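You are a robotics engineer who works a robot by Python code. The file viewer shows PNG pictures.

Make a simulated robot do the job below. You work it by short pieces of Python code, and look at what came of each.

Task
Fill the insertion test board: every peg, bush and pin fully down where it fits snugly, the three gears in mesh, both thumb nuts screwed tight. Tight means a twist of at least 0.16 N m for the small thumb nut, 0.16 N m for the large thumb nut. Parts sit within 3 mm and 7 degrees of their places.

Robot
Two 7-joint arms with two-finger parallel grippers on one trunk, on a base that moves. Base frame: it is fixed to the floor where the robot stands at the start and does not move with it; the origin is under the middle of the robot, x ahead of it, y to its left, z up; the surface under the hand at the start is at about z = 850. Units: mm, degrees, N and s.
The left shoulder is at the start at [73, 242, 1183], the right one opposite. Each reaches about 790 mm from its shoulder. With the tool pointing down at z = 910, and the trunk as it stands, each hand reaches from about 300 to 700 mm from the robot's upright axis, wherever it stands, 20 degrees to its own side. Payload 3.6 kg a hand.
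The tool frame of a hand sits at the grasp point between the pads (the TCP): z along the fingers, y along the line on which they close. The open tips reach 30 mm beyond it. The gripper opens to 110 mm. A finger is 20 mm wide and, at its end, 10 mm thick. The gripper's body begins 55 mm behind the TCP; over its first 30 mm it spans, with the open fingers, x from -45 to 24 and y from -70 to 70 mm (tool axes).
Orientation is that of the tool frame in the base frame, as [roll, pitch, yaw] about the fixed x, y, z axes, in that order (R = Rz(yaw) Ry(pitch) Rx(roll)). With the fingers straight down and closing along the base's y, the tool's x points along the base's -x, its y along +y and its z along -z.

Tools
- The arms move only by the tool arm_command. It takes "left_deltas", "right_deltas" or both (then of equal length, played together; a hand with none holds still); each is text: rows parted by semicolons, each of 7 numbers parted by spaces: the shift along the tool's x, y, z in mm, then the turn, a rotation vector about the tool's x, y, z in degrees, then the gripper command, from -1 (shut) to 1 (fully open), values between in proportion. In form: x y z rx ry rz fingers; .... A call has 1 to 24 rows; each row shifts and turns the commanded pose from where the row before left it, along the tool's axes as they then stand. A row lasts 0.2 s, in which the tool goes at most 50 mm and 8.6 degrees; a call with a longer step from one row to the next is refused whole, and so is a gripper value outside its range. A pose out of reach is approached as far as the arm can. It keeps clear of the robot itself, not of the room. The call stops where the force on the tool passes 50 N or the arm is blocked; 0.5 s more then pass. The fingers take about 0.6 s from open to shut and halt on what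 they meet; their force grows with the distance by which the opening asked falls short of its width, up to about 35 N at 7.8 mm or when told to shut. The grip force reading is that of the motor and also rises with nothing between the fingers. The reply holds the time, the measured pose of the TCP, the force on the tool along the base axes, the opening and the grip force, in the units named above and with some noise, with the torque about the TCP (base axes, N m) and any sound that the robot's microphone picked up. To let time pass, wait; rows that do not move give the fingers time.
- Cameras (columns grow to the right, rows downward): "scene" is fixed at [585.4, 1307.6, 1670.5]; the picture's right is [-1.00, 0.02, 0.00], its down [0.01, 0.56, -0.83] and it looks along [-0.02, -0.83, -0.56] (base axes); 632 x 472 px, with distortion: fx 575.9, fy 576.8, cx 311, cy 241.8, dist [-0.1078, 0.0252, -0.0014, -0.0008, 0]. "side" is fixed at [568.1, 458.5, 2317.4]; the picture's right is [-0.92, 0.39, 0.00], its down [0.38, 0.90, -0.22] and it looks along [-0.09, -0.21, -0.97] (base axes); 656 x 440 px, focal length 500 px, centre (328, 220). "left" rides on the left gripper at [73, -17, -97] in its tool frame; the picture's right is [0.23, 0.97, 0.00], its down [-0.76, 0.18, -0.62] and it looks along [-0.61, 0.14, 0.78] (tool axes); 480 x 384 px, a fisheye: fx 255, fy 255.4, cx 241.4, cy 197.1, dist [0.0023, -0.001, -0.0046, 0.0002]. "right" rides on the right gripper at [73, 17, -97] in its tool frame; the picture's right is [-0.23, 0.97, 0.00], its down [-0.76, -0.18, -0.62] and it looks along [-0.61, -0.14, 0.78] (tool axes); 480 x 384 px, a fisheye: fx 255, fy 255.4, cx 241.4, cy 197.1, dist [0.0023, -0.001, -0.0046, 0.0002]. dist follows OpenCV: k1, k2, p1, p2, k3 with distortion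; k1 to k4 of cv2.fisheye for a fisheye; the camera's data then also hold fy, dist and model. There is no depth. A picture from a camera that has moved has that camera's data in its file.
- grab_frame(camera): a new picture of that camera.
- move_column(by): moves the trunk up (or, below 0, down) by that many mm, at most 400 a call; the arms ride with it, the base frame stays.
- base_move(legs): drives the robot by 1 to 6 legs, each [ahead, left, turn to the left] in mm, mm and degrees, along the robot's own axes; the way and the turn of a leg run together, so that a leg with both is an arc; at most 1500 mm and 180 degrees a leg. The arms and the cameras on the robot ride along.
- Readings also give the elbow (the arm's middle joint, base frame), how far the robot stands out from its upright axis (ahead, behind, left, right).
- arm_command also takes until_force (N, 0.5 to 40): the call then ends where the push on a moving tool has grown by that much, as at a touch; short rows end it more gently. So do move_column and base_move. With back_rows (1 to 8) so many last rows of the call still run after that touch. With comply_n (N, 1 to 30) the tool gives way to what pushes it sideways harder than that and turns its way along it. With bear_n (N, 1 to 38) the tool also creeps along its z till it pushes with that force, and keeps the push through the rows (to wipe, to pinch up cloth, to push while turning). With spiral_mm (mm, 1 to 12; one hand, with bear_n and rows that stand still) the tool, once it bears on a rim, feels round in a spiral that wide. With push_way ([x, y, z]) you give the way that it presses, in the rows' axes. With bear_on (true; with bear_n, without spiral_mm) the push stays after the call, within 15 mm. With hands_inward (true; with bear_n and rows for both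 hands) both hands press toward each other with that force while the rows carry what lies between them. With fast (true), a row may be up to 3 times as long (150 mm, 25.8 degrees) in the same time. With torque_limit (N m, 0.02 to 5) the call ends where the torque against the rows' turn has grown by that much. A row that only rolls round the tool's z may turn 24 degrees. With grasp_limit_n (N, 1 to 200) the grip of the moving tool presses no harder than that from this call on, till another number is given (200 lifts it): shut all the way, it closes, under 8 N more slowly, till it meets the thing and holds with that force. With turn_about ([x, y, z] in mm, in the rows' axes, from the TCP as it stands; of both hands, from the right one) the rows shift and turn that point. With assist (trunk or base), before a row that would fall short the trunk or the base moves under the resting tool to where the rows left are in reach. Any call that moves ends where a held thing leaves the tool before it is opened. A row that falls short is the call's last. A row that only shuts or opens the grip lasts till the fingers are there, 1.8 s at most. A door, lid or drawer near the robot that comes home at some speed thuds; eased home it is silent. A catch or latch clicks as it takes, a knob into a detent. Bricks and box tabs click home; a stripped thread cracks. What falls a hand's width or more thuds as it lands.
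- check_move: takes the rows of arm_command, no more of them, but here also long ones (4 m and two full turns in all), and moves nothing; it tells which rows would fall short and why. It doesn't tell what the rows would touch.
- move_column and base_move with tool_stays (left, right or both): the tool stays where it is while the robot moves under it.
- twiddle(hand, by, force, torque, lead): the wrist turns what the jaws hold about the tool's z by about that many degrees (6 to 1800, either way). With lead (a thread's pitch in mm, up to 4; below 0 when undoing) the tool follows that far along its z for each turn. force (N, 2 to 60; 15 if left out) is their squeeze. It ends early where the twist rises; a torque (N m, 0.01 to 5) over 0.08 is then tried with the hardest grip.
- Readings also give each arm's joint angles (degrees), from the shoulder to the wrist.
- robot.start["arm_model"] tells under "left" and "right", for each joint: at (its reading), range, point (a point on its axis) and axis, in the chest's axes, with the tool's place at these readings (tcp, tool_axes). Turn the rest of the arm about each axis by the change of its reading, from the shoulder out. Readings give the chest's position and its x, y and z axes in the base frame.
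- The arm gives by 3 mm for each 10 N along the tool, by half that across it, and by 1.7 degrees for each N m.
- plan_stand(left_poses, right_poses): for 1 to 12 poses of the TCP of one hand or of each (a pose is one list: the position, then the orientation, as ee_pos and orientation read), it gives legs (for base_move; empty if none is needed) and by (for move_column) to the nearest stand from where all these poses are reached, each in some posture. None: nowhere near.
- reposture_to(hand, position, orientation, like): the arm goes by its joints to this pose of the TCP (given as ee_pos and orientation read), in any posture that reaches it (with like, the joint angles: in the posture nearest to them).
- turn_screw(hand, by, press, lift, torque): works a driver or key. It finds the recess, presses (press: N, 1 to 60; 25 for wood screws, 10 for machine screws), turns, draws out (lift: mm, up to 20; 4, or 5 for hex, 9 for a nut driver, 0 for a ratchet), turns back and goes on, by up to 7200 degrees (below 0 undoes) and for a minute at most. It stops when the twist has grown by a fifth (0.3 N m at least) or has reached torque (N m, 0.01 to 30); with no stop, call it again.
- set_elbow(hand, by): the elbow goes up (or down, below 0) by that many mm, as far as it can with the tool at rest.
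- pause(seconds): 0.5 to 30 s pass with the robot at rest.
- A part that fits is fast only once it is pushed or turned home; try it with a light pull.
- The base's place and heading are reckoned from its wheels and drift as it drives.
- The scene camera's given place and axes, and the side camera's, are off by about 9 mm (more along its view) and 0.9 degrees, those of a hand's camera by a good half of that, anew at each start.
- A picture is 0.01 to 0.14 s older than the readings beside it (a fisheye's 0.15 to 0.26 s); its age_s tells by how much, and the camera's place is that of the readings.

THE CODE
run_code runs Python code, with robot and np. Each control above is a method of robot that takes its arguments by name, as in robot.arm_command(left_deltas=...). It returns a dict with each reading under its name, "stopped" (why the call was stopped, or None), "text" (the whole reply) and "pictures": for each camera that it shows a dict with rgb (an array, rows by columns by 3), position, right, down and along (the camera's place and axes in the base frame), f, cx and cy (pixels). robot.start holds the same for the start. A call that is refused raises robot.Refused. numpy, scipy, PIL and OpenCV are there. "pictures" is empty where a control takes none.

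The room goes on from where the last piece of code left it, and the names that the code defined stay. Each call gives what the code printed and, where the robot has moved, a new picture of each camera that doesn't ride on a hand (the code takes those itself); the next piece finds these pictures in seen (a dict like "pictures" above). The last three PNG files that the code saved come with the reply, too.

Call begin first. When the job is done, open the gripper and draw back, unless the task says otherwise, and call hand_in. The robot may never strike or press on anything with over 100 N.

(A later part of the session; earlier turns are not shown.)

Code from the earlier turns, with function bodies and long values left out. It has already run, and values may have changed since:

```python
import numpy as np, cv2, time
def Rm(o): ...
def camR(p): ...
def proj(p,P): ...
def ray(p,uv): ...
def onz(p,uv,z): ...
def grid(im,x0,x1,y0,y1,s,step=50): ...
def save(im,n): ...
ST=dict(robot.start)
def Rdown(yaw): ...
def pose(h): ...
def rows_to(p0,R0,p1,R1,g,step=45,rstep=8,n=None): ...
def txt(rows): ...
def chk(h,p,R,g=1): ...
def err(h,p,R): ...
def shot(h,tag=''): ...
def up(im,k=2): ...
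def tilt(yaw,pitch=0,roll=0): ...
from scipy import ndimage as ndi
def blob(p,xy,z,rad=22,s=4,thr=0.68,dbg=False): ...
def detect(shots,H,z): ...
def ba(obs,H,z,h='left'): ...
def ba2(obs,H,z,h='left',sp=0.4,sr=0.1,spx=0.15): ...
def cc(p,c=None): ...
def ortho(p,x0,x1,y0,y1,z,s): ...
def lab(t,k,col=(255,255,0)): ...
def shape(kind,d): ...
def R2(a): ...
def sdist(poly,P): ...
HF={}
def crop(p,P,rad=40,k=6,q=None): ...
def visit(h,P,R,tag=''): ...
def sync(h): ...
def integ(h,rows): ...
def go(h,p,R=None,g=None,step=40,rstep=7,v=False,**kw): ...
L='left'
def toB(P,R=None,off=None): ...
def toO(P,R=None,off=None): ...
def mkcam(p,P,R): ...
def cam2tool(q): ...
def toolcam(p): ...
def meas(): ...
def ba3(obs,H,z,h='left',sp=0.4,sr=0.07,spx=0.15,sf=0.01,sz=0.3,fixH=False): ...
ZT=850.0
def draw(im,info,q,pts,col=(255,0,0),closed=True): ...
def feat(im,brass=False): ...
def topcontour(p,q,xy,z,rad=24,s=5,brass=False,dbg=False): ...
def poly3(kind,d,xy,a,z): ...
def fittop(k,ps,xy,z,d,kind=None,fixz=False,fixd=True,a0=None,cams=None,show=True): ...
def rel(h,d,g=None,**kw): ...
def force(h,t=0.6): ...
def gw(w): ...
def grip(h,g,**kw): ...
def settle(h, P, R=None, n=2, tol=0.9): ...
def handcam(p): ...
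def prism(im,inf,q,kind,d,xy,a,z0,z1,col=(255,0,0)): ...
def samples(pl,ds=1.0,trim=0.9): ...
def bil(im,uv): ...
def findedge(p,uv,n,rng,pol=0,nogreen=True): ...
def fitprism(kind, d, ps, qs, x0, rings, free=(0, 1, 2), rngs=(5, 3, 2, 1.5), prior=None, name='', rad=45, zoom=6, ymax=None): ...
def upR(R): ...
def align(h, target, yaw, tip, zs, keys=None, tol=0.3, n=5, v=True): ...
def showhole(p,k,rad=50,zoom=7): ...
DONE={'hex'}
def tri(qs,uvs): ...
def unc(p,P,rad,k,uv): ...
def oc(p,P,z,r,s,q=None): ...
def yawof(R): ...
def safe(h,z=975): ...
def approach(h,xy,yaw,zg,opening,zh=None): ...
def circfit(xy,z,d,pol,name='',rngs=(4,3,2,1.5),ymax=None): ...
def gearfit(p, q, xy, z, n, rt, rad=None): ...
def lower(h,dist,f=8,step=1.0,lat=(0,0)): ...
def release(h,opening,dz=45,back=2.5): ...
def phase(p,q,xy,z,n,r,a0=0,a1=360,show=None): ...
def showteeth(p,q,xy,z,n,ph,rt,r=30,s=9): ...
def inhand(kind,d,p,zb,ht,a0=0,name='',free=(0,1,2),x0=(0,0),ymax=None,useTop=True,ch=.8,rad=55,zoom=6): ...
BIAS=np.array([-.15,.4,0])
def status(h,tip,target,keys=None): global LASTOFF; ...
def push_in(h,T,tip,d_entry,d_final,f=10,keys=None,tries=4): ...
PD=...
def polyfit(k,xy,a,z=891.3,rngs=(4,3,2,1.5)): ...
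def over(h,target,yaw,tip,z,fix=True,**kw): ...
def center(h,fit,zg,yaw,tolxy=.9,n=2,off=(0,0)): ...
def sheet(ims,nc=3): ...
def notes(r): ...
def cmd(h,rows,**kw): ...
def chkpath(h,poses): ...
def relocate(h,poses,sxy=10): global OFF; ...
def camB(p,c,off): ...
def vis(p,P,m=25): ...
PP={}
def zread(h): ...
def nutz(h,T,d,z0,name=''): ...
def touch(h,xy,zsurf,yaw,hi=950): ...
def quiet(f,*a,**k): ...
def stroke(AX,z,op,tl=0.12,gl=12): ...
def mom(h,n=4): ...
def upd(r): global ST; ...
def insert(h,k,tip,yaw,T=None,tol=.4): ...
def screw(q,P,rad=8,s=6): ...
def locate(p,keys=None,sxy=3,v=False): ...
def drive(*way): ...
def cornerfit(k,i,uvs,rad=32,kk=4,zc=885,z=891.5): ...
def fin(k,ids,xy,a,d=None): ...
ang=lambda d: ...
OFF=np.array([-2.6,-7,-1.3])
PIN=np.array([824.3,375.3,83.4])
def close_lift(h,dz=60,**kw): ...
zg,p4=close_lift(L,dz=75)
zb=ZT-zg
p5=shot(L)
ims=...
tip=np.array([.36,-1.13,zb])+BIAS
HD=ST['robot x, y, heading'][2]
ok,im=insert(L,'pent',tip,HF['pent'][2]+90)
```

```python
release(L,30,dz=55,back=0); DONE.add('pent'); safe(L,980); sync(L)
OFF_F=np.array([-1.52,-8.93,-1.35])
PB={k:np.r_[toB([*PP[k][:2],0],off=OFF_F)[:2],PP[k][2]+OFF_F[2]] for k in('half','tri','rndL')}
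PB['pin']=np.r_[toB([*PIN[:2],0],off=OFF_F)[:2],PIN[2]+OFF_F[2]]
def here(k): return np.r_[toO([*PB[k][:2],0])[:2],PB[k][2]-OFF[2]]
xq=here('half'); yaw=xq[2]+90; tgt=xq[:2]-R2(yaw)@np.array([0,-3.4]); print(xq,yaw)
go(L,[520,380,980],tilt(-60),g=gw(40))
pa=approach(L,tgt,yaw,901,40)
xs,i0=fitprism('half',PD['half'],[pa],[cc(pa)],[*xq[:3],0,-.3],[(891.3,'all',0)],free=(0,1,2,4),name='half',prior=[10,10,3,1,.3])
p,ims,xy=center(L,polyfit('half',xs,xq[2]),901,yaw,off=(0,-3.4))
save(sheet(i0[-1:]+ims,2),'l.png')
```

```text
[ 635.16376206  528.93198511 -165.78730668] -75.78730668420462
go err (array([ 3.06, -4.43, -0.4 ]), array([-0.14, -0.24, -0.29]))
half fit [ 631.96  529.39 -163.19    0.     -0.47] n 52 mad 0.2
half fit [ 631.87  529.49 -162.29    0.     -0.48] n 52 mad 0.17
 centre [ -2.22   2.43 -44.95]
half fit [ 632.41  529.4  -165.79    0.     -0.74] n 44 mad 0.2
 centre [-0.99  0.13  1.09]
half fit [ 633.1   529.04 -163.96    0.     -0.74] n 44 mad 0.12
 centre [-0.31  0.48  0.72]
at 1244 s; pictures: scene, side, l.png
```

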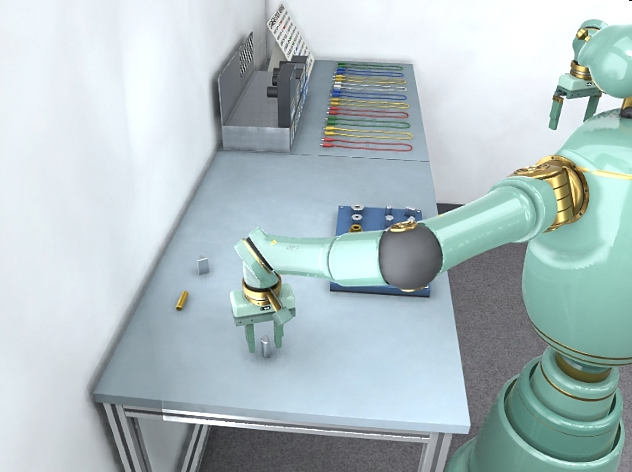

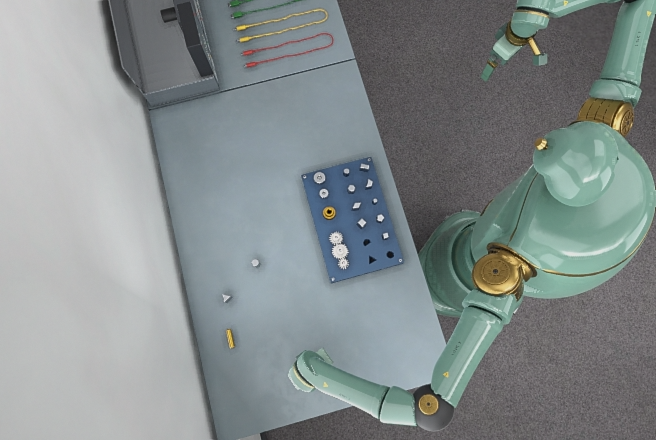

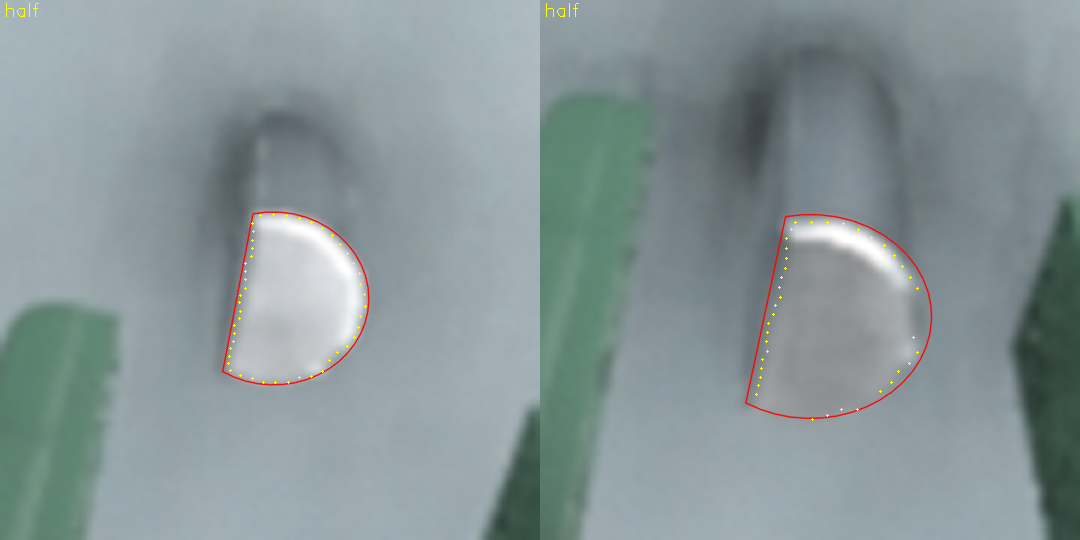

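```python
zg,p4=close_lift(L,dz=80); zb=ZT-zg
go(L,[540,400,985],tilt(-110)); p5=shot(L); ims=[]
for p in (p4,p5):
    qh=handcam(p)
    x,i1=fitprism('half',[22,4],[p],[qh],[0,-3.5,-90,0,0],[(zb+.8,'near',0)],free=(0,1),name='bot',rad=55,zoom=6,prior=[10,1,30,1,.3],rngs=(3,2,1.5)); ims+=i1
    x2,i1=fitprism('half',[22,4],[p],[qh],[0,-3.5,-90,0,0],[(zb+41.2,'all',0)],free=(0,1),name='top',rad=55,zoom=6,prior=[10,1,30,1,.3],rngs=(3,2,1.5),ymax=6); ims+=i1
save(sheet(ims,2),'l.png')
```

```text
gap 13.4 grip 35.0 F [-0.05 -0.19 -0.02] zg 900.47
gap 13.4
bot fit [  0.26  -3.61 -90.     0.     0.  ] n 23 mad 0.08
top fit [ -0.26  -3.82 -90.     0.     0.  ] n 20 mad 0.08
bot fit [  0.44  -3.63 -90.     0.     0.  ] n 23 mad 0.13
top fit [ -0.25  -3.98 -90.     0.     0.  ] n 20 mad 0.13
at 1252 s; pictures: scene, side, l.png
```

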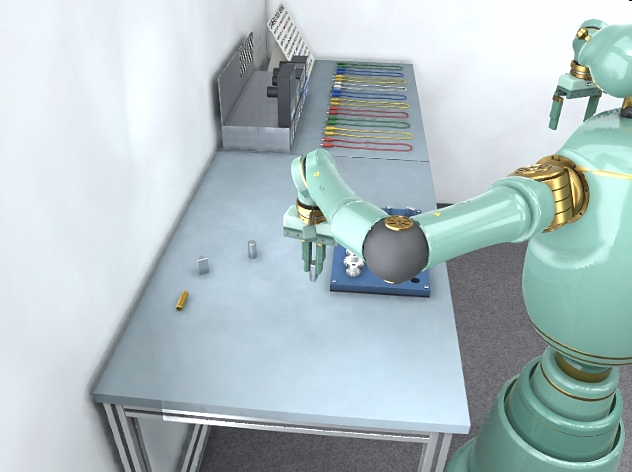

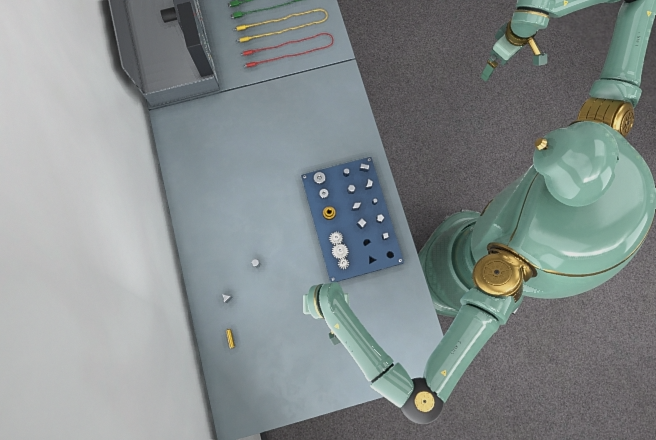

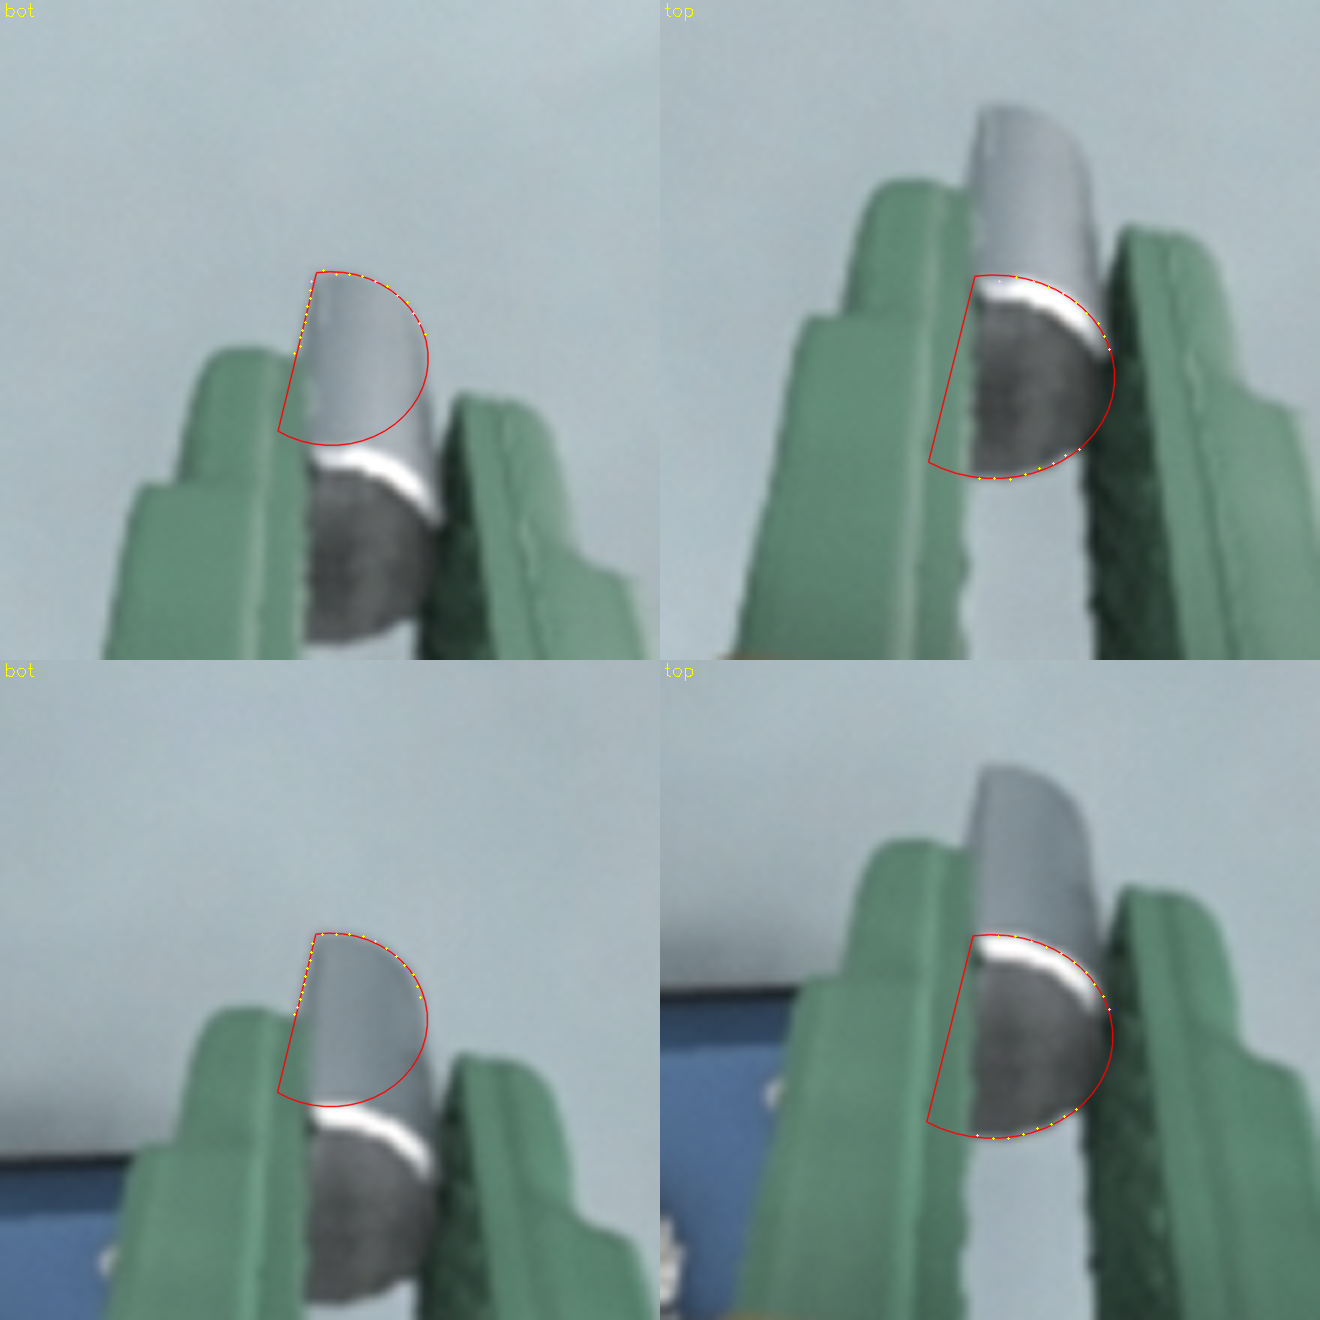

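```python
tip=np.array([.1,-3.45,zb]); yaw=HF['half'][2]+90-360; P=toO([*HF['half'][:2],0])
print(chkpath(L,[([P[0],P[1],976],tilt(yaw)),([P[0],P[1],905],tilt(yaw))])[:200])
ok,im=insert(L,'half',tip,yaw,T=HF['half'][:2]+[.1,-.1]); save(im,'l.png'); print(ST['left_joint angles'])
```

```text
every row is in reach
 align 3 [-1.31 -0.59 -8.55] [0.18 0.01 0.02]
 align 3 [0.02 0.74 0.31] [-0.05 -0.04  0.28]
 align 3 [-0.25  0.75  0.12] [-0.06 -0.    0.25]
 align 3 [ 0.13 -0.85  0.39] [-0.04 -0.12  0.25]
depth -2.0 off [-0.16  0.75] F [ 0.14 -0.06 -0.14] M [0.0, 0.04, 0.0] gap 13.4 n 3
depth -2.0 off [-0.14  0.75] F [-0.06  0.07 -0.46] M [0.01, 0.01, -0.03] gap 13.4 n 3
depth -1.7 off [0.09 0.38] F [-0.6   0.   -0.47] M [-0.05, -0.03, 0.02] gap 13.4 n 3
depth 5.3 off [-0.42 -0.23] F [-0.73 -2.24  0.77] M [-0.13, 0.04, 0.02] gap 13.4 n 3
STOPPED: stopped in row 15 (left hand): the force on the tool changed by as much as 
depth 15.5 off [-0.52 -0.18] F [-1.88 -1.62  1.31] M [-0.07, 0.12, 0.02] gap 13.4 n 3
inserted True
[68.0, 67.3, -72.4, 128.1, 108.5, -107.0, -14.9]
at 1274 s; pictures: scene, side, l.png
```

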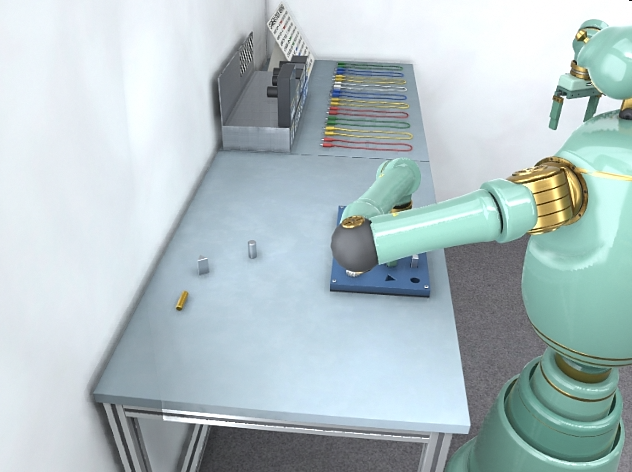

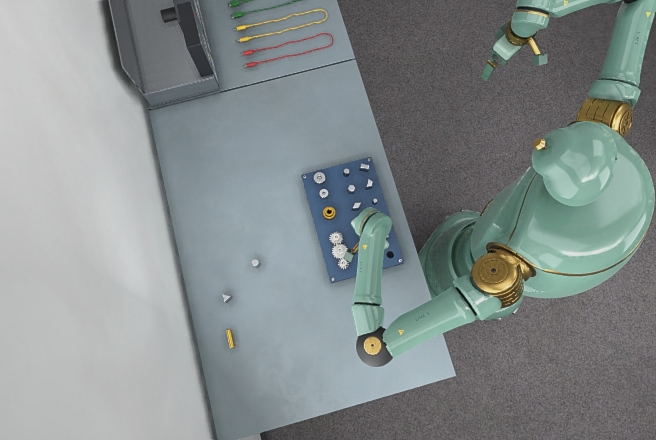

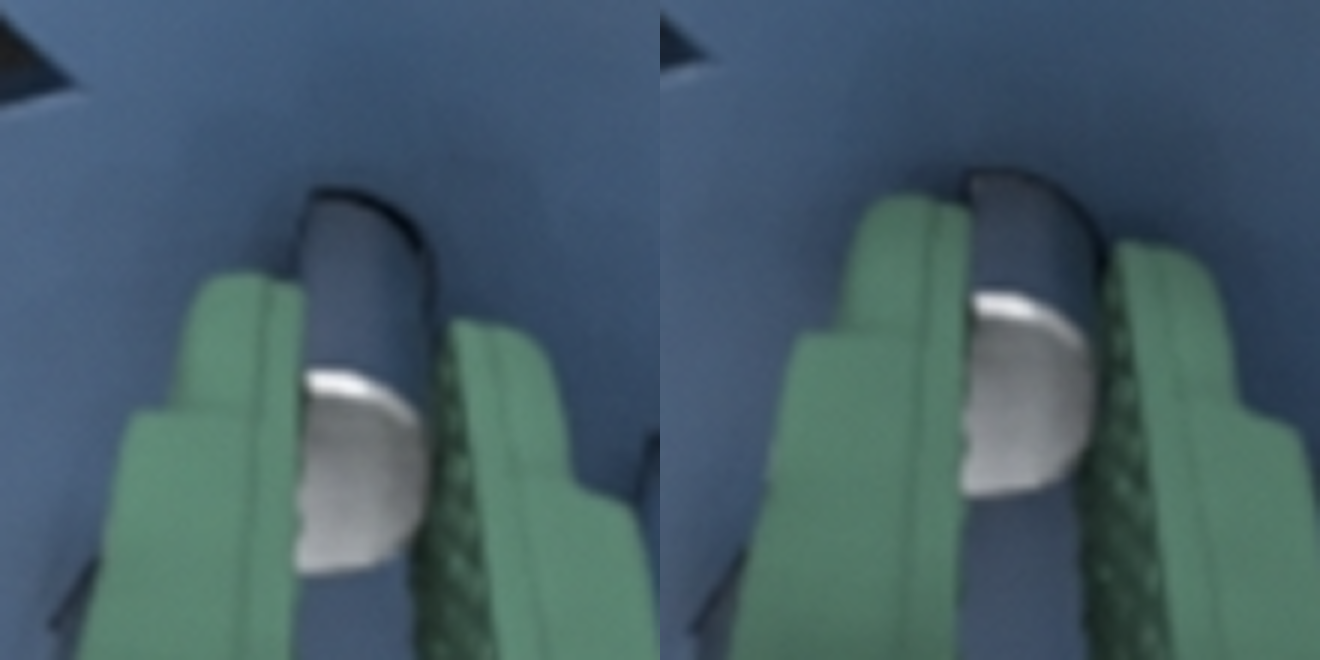

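```python
release(L,25,dz=55,back=0); DONE.add('half'); safe(L,990); sync(L)
go(L,[480,370,1000],tilt(-70))
drive((50,298,HD)); OFF_B=OFF.copy(); OFF=OFF_F.copy()
xq=here('tri'); yaw=xq[2]+120+90-360; tgt=xq[:2]-R2(yaw)@np.array([0,-3.65]); print(xq,yaw)
pa=approach(L,tgt,yaw,901,46)
xs,i0=fitprism('tri',PD['tri'],[pa],[cc(pa)],[*xq[:3],0,-.5],[(891.3,'all',0)],free=(0,1,2,4),name='tri',prior=[10,10,3,1,.3],rngs=(6,4,3,2,1.5))
save(i0[0],'l.png')
```

```text
base [49.7, 296.1, -58.3] None []
[792.51785414 267.30640258 113.28335621] -36.716643794835704
tri fit [792.82 268.81 113.56   0.    -0.66] n 76 mad 0.22
at 1289 s; pictures: scene, side, l.png
```

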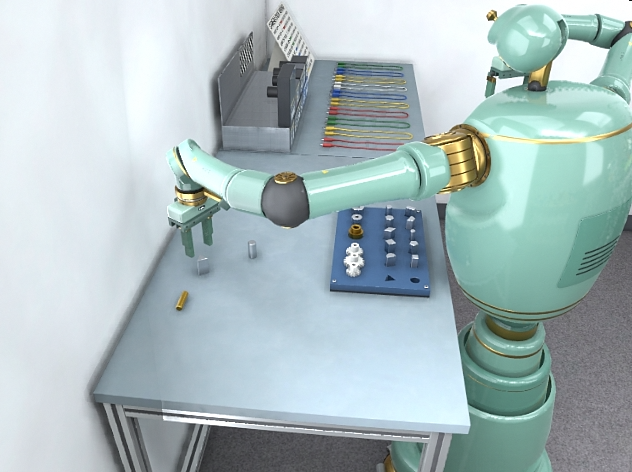

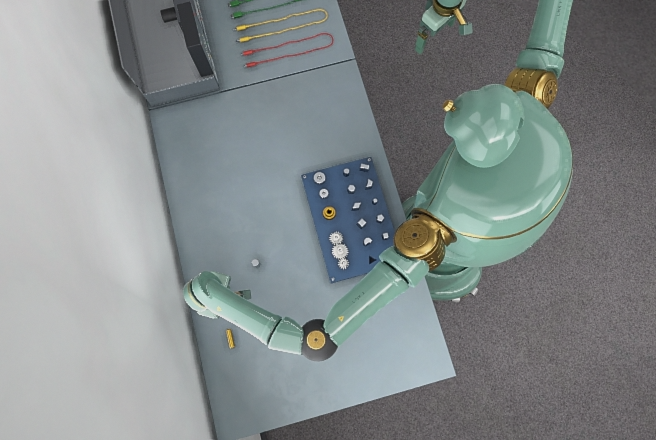

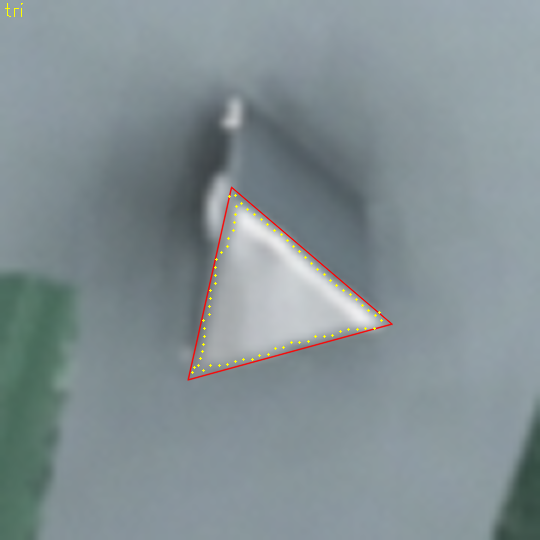

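```python
p,i0,xy=center(L,polyfit('tri',xs,xs[2]),901,yaw,off=(0,-3.5))
zg,p4=close_lift(L,dz=80); zb=ZT-zg
go(L,[620,290,990],tilt(-80)); p5=shot(L); ims=[]
for p in (p4,p5):
    qh=handcam(p)
    x,i1=fitprism('tri',[14.2],[p],[qh],[0,-3.3,-90,0,0],[(zb+.8,'near',0)],free=(0,1),name='bot',rad=55,zoom=6,prior=[10,1,30,1,.3],rngs=(3,2,1.5)); ims+=i1
    x2,i1=fitprism('tri',[14.2],[p],[qh],[0,-3.3,-90,0,0],[(zb+41.2,'all',0)],free=(0,1),name='top',rad=55,zoom=6,prior=[10,1,30,1,.3],rngs=(3,2,1.5),ymax=8); ims+=i1
save(sheet(ims,2),'l.png')
```

```text
tri fit [792.72 268.62 113.64   0.    -0.59] n 76 mad 0.23
 centre [ -0.02   0.04 -45.02]
tri fit [794.27 267.61 112.94   0.    -0.51] n 75 mad 0.21
 centre [ 1.23  0.39 -2.48]
tri fit [793.73 268.34 113.12   0.    -0.56] n 76 mad 0.15
 centre [-0.65 -0.1  -0.08]
gap 19.5 grip 34.9 F [ 0.02 -0.31 -0.13] zg 901.05
gap 19.5
bot fit [  0.06  -3.3  -90.     0.     0.  ] n 24 mad 0.1
top fit [ -0.61  -4.03 -90.     0.     0.  ] n 36 mad 0.11
bot fit [  0.06  -3.3  -90.     0.     0.  ] n 25 mad 0.11
top fit [ -0.54  -3.7  -90.     0.     0.  ] n 37 mad 0.09
at 1302 s; pictures: scene, side, l.png
```

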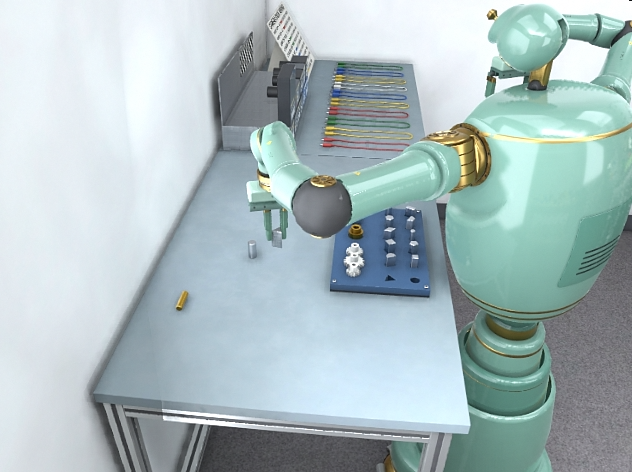

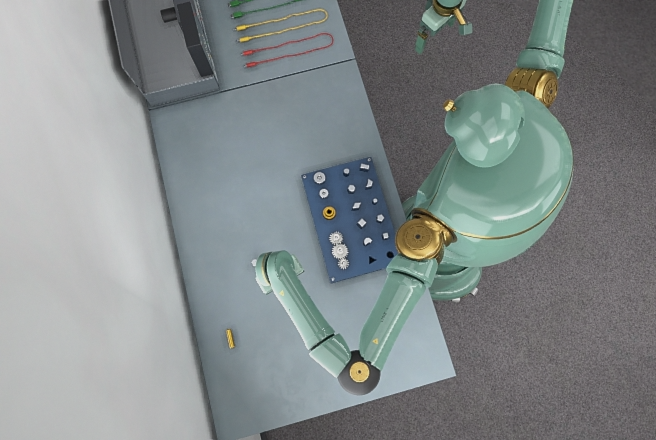

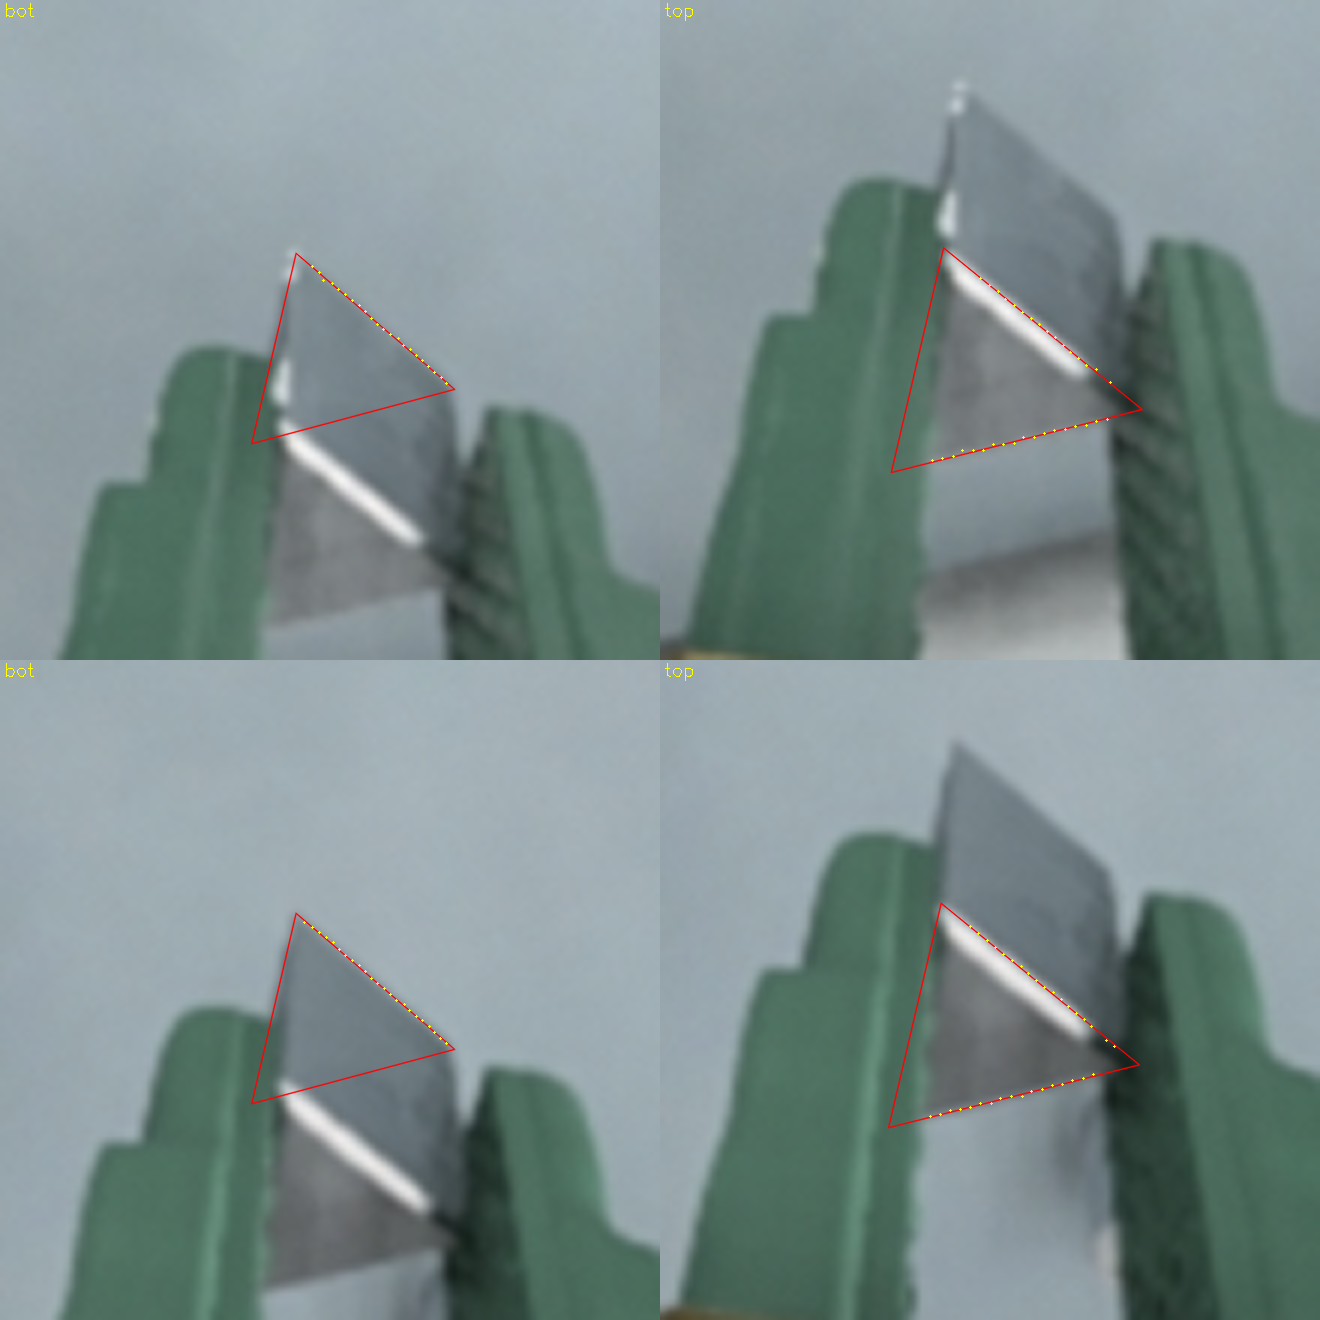

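```python
tip=np.array([-.35,-3.25,zb]); yaw=HF['tri'][2]+90-360
go(L,[600,200,1000],tilt(-110))
drive((-80,432,HD)); OFF=OFF_B.copy()
relocate(L,[([420,310,1000],tilt(-160)),([390,310,990],tilt(-175))])
P=toO([*HF['tri'][:2],0]); print(chkpath(L,[([P[0],P[1],976],tilt(yaw)),([P[0],P[1],905],tilt(yaw))])[:200])
ok,im=insert(L,'tri',tip,yaw,T=HF['tri'][:2]+[0,-.1]); save(im,'l.png'); print(ST['left_joint angles'])
```

```text
base [-80.9, 434.7, -57.8] None []
locate ['rndL', 'c_nl', 'c_fl'] corr [ 1.62 -3.21  0.47  0.    0.05 -0.23] res 0.05
locate ['c_nl'] corr [ 1.29 -2.98 -0.   -0.   -0.    0.02] res 0.0
OFF [ -2.72 -11.8   -1.59] dz [0.53]
every row is in reach
 align 1 [ 0.41  0.04 -9.77] [ 0.16 -0.08  0.43]
no landmarks seen
 align 0 [-1.01 -0.22  0.04] [ 0.03 -0.1  -0.13]
no landmarks seen
depth -2.5 off [1.01 0.17] F [ 0.01 -0.13 -0.39] M [0.0, 0.01, 0.03] gap 19.5 n 0
STOPPED: stopped in row 9 (left hand): the force on the tool changed by as much as w
no landmarks seen
depth 1.4 off [0.98 0.09] F [-1.11 -1.22  0.98] M [-0.11, -0.01, -0.02] gap 19.5 n 0
STOPPED: stopped in row 5 (left hand): the force on the tool changed by as much as w
no landmarks seen
depth 1.4 off [1.11 0.29] F [ 0.2  -1.41  1.96] M [-0.08, -0.03, 0.02] gap 19.5 n 0
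STOPPED: stopped in row 5 (left hand): the force on the tool changed by as much as w
no landmarks seen
depth 1.6 off [ 0.64 -0.03] F [-0.25 -2.04  1.18] M [-0.09, 0.04, -0.04] gap 19.5 n 0
STOPPED: stopped in row 6 (left hand): the force on the tool changed by as much as w
no landmarks seen
depth 1.6 off [ 0.71 -0.02] F [-0.21 -2.3   1.52] M [-0.13, -0.02, -0.04] gap 19.5 n 0
inserted False
[65.1, 78.8, -70.2, 135.9, 108.1, -102.9, -24.1]
at 1327 s; pictures: scene, side, l.png
```

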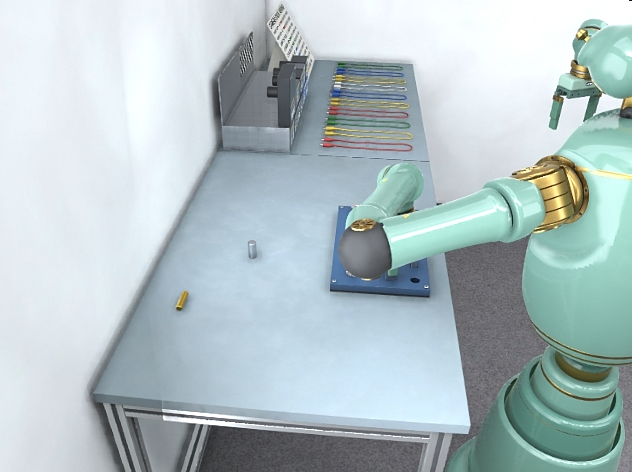

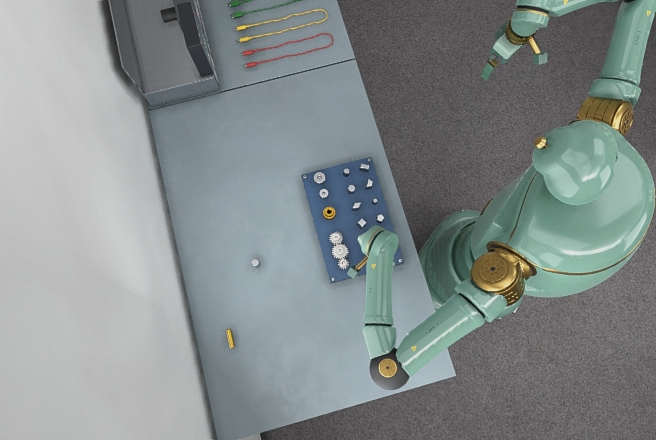

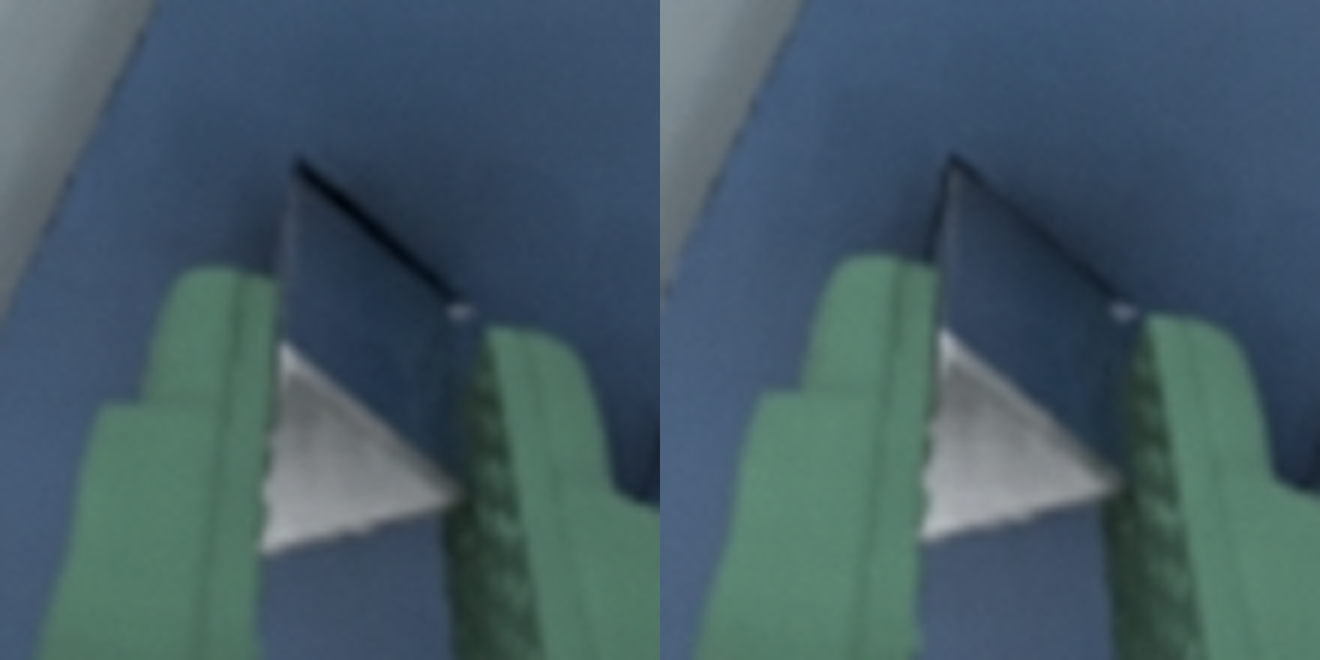

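```python
T=HF['tri']
for i in range(5):
    rel(L,[0,0,-1.2]); F=force(L,1.0); print('F',F)
    rel(L,np.r_[np.clip(F[:2]*.22,-.7,.7),.6]); F=force(L); 
    r=lower(L,4,8,step=.7); d,F,p=status(L,tip,T)
    if d>3.5: break
save(up(p['rgb']),'l.png')
```

```text
F [-0.4  -2.03  3.81]
STOPPED: stopped in row 5 (left hand): the force on the tool changed by as much as w
no landmarks seen
depth 1.3 off [0.52 0.52] F [-1.95 -0.64  1.69] M [-0.04, 0.1, -0.02] gap 19.5 n 0
F [-1.19  0.63  3.84]
no landmarks seen
depth 6.2 off [ 1.19 -0.66] F [-0.41 -1.83  0.6 ] M [-0.09, 0.02, -0.06] gap 19.5 n 0
at 1338 s; pictures: scene, side, l.png
```

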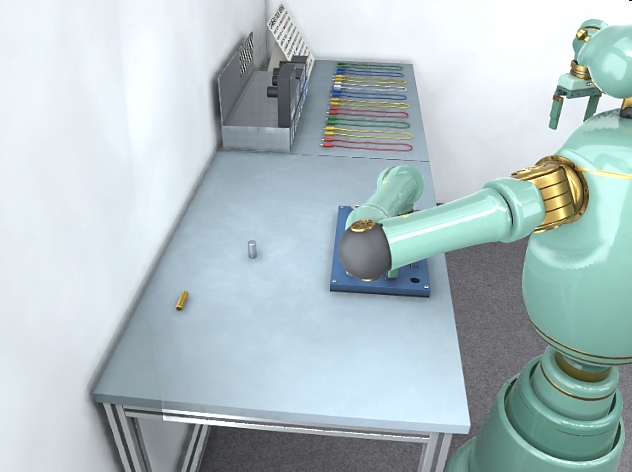

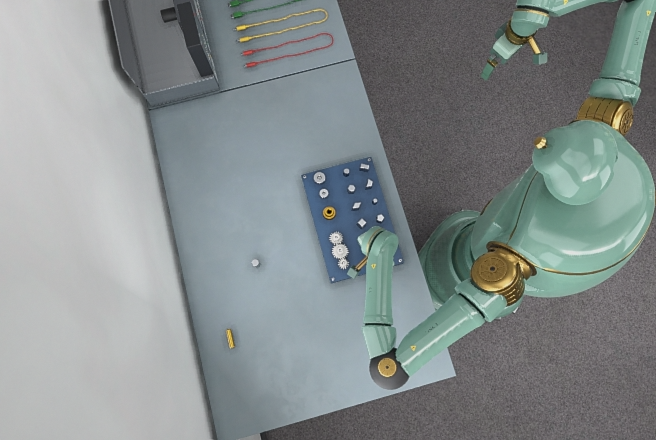

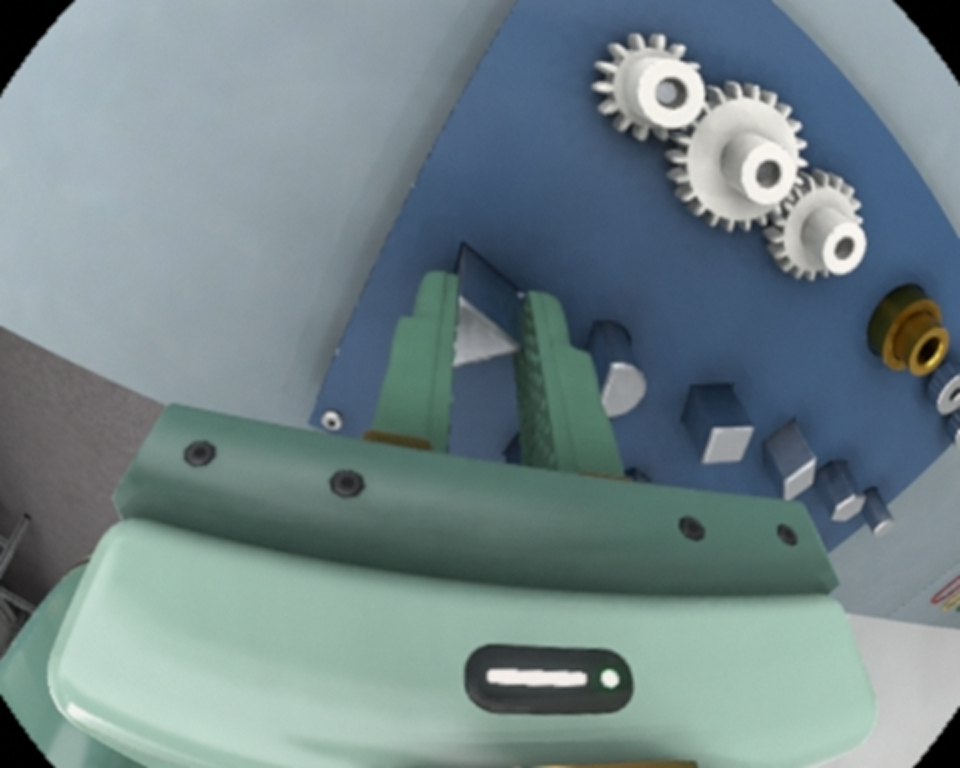

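```python
ok,p=push_in(L,T,tip,0,16); print(ok)
assert ok
release(L,31,dz=55,back=0); DONE.add('tri'); safe(L,990); sync(L)
go(L,[480,370,1000],tilt(-70),g=gw(76))
drive((50,298,HD)); OFF=OFF_F.copy()
go(L,[560,200,1000],tilt(-110))
relocate(L,[([450,150,1000],tilt(-160)),([440,140,990],tilt(-180))])
xq=here('pin'); print(xq)
go(L,[560,200,1000],tilt(-110)); go(L,[700,320,985],tilt(-30))
pa=approach(L,xq[:2]-[10,0],xq[2]-90,945,76)
def pinfit(p,xy,a,q=None):
    q=q or cc(p); r=45; s=5; im=ortho(q,xy[0]-r,xy[0]+r,xy[1]-r,xy[1]+r,857,s).astype(float)
    m=(im[...,0]-im[...,2])>22; labl,k=ndi.label(m); j=np.argmax(ndi.sum(m,labl,range(1,k+1)))+1; m=ndi.binary_fill_holes(labl==j)
    rr,c=np.nonzero(m); P=np.c_[xy[0]+r-(rr+.5)/s,xy[1]+r-(c+.5)/s]; c0=P.mean(0); ev,V=np.linalg.eigh(np.cov((P-c0).T)); d=V[:,1]
    d*=np.sign(d@R2(a)[:,0]); t=(P-c0)@d; print('pin',c0.round(2),round(ang(d),1),'len',np.ptp(t).round(1),'wid',np.ptp((P-c0)@V[:,0]).round(1))
    return np.r_[c0,ang(d)],np.ascontiguousarray(im.astype(np.uint8))
PIN,im=pinfit(pa,xq,xq[2]); save(im,'l.png')
```

```text
no landmarks seen
depth 6.3 off [ 1.19 -0.66] F [-0.58 -2.54  0.1 ] M [-0.13, 0.0, -0.05] gap 19.5 n 0
STOPPED: stopped in row 13 (left hand): the force on the tool changed by as much as 
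no landmarks seen
depth 16.5 off [1.37 0.11] F [-0.84 -2.88  1.65] M [-0.07, 0.06, -0.06] gap 19.5 n 0
True
base [49.1, 294.6, -58.2] None []
locate ['rndL', 'c_fr'] corr [-1.51 -6.22  0.09 -0.02  0.   -0.44] res 0.01
locate ['rndL', 'c_fl', 'c_fr'] corr [-3.25 -6.11  0.63 -0.02 -0.04 -0.33] res 0.07
OFF [ -3.83 -14.04  -1.73] dz [0.1  0.59]
[825.14273699 383.64207236  83.78274407]
pin [824.8  385.39] 83.9 len 54.9 wid 16.5
at 1368 s; pictures: scene, side, l.png
```

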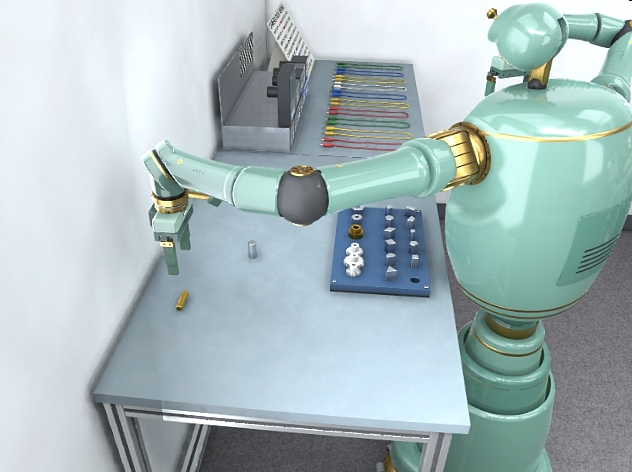

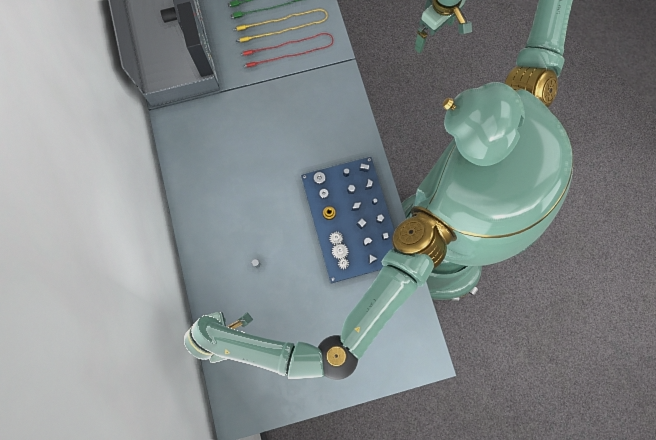

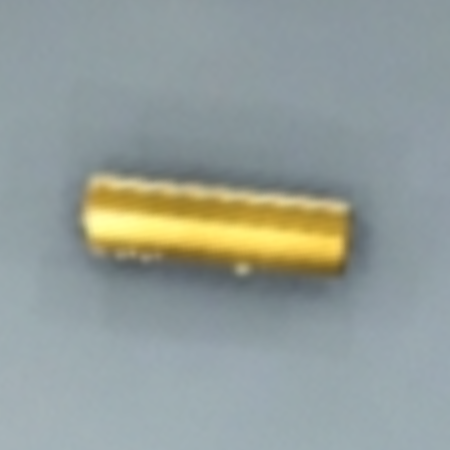

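```python
yaw=PIN[2]-90
go(L,[*PIN[:2],905],tilt(yaw),step=12); p=settle(L,[*PIN[:2],905],tilt(yaw),n=1)
PIN,im=pinfit(p,PIN,PIN[2]); tp=cam2tool(cc(p))[0]
r=rel(L,np.r_[PIN[:2]-tp[:2],-26],step=2,until_force=3); print(zread(L))
rel(L,[0,0,1.5]); p=shot(L); PIN,im=pinfit(p,PIN,PIN[2]); print(cam2tool(cc(p))[0])
grip(L,-1,grasp_limit_n=12); F=force(L); print(ST['left_finger_gap'],ST['left_finger_force'],F); zg=zread(L)[2]
rel(L,[0,0,4],step=2); force(L); print(ST['left_finger_gap'])
rel(L,[0,0,12],step=4); p=shot(L); print(ST['left_finger_gap'])
save(up(p['rgb']),'l.png')
```

```text
pin [824.87 385.07] 83.8 len 54.6 wid 16.7
STOPPED: stopped in row 14 (left hand): the force on the tool changed by as much as 
[825.11 385.68 880.39]
pin [824.39 385.42] 83.6 len 55.5 wid 17.3
[824.37458619 385.00249321 881.50506482]
51.6 10.2 [-0.02  0.38  0.22]
51.6
51.6
at 1383 s; pictures: scene, side, l.png
```

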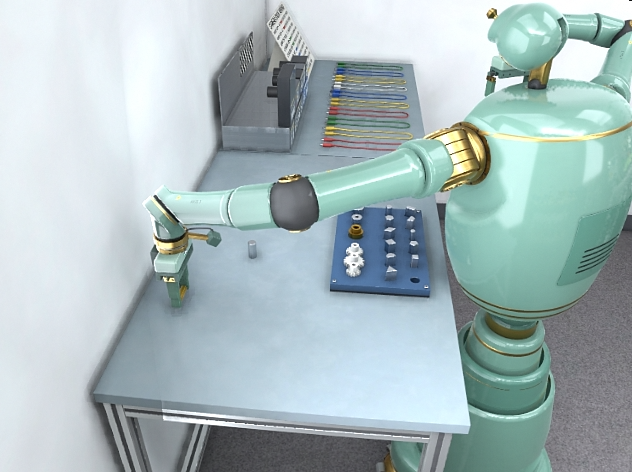

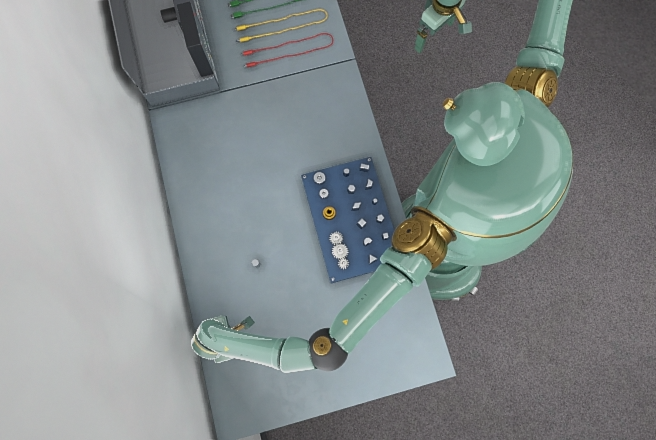

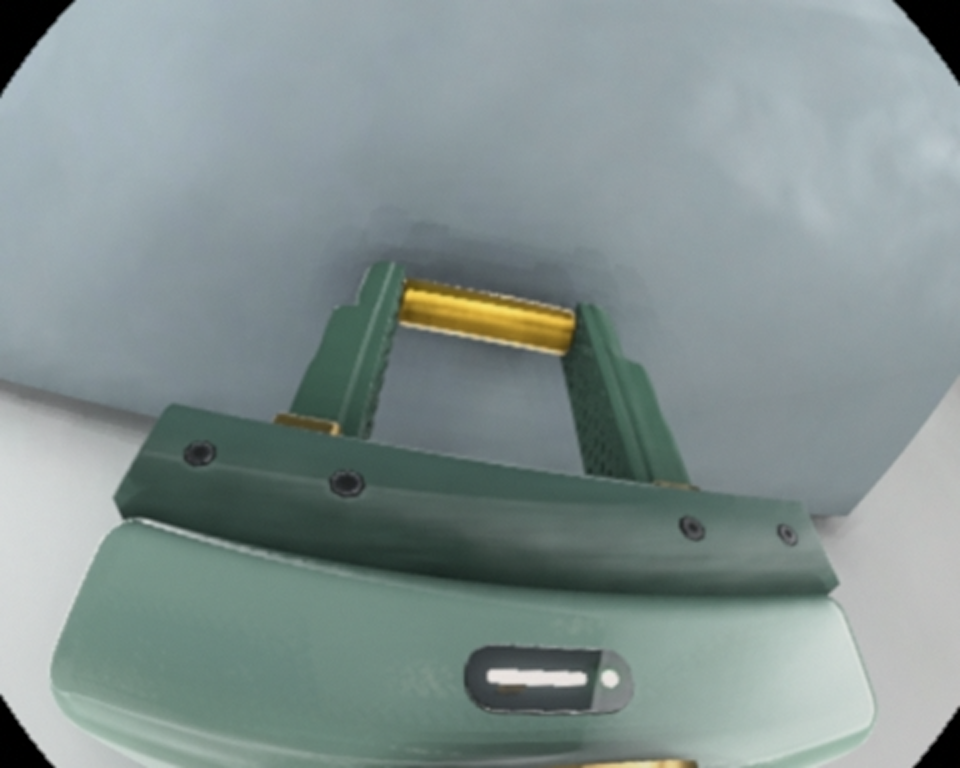

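```python
import inspect
p=shot(L)
save(p['rgb'],'l.png')
```

```text
at 1384 s; pictures: scene, side, l.png
```

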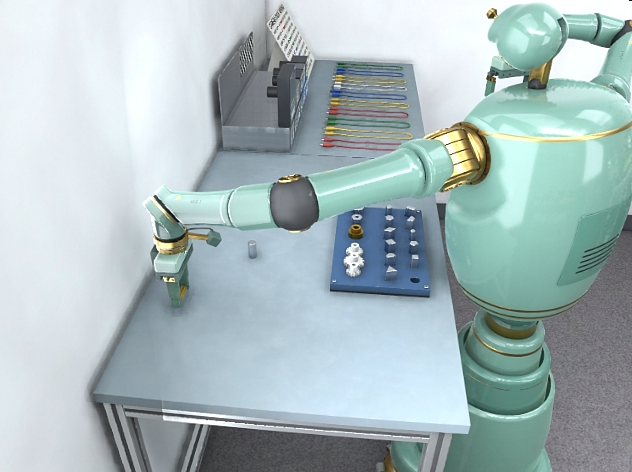

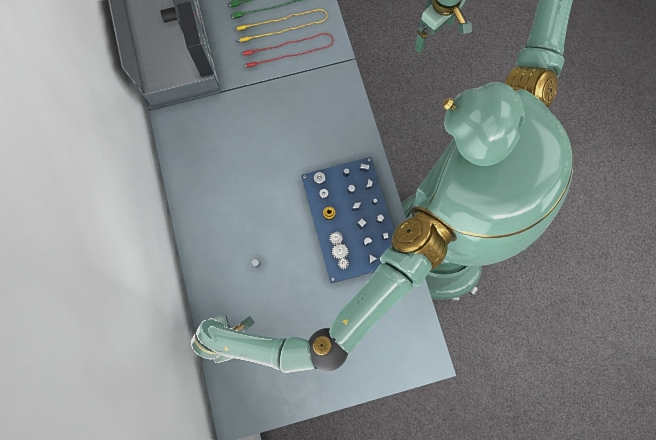

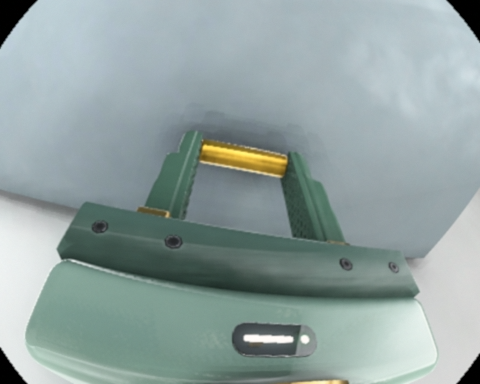

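```python
print(chkpath(L,[([700,410,905],tilt(-6)),([700,410,905],tilt(-90)),([700,410,881],tilt(-90)),([690,410,950],tilt(-180))]))
for P,R in [([678,410,880],tilt(-180,45)),([678,410,930],tilt(-180,45)),([678,410,930],tilt(0,-45)),([678,410,899],tilt(0,-45))]:
    print(P,chk(L,P,R)['text'][:400])
```

```text
every row is in reach
[678, 410, 880] every row is in reach
[678, 410, 930] every row is in reach
[678, 410, 930] every row is in reach
[678, 410, 899] every row is in reach
at 1384 s; pictures: scene, side
```

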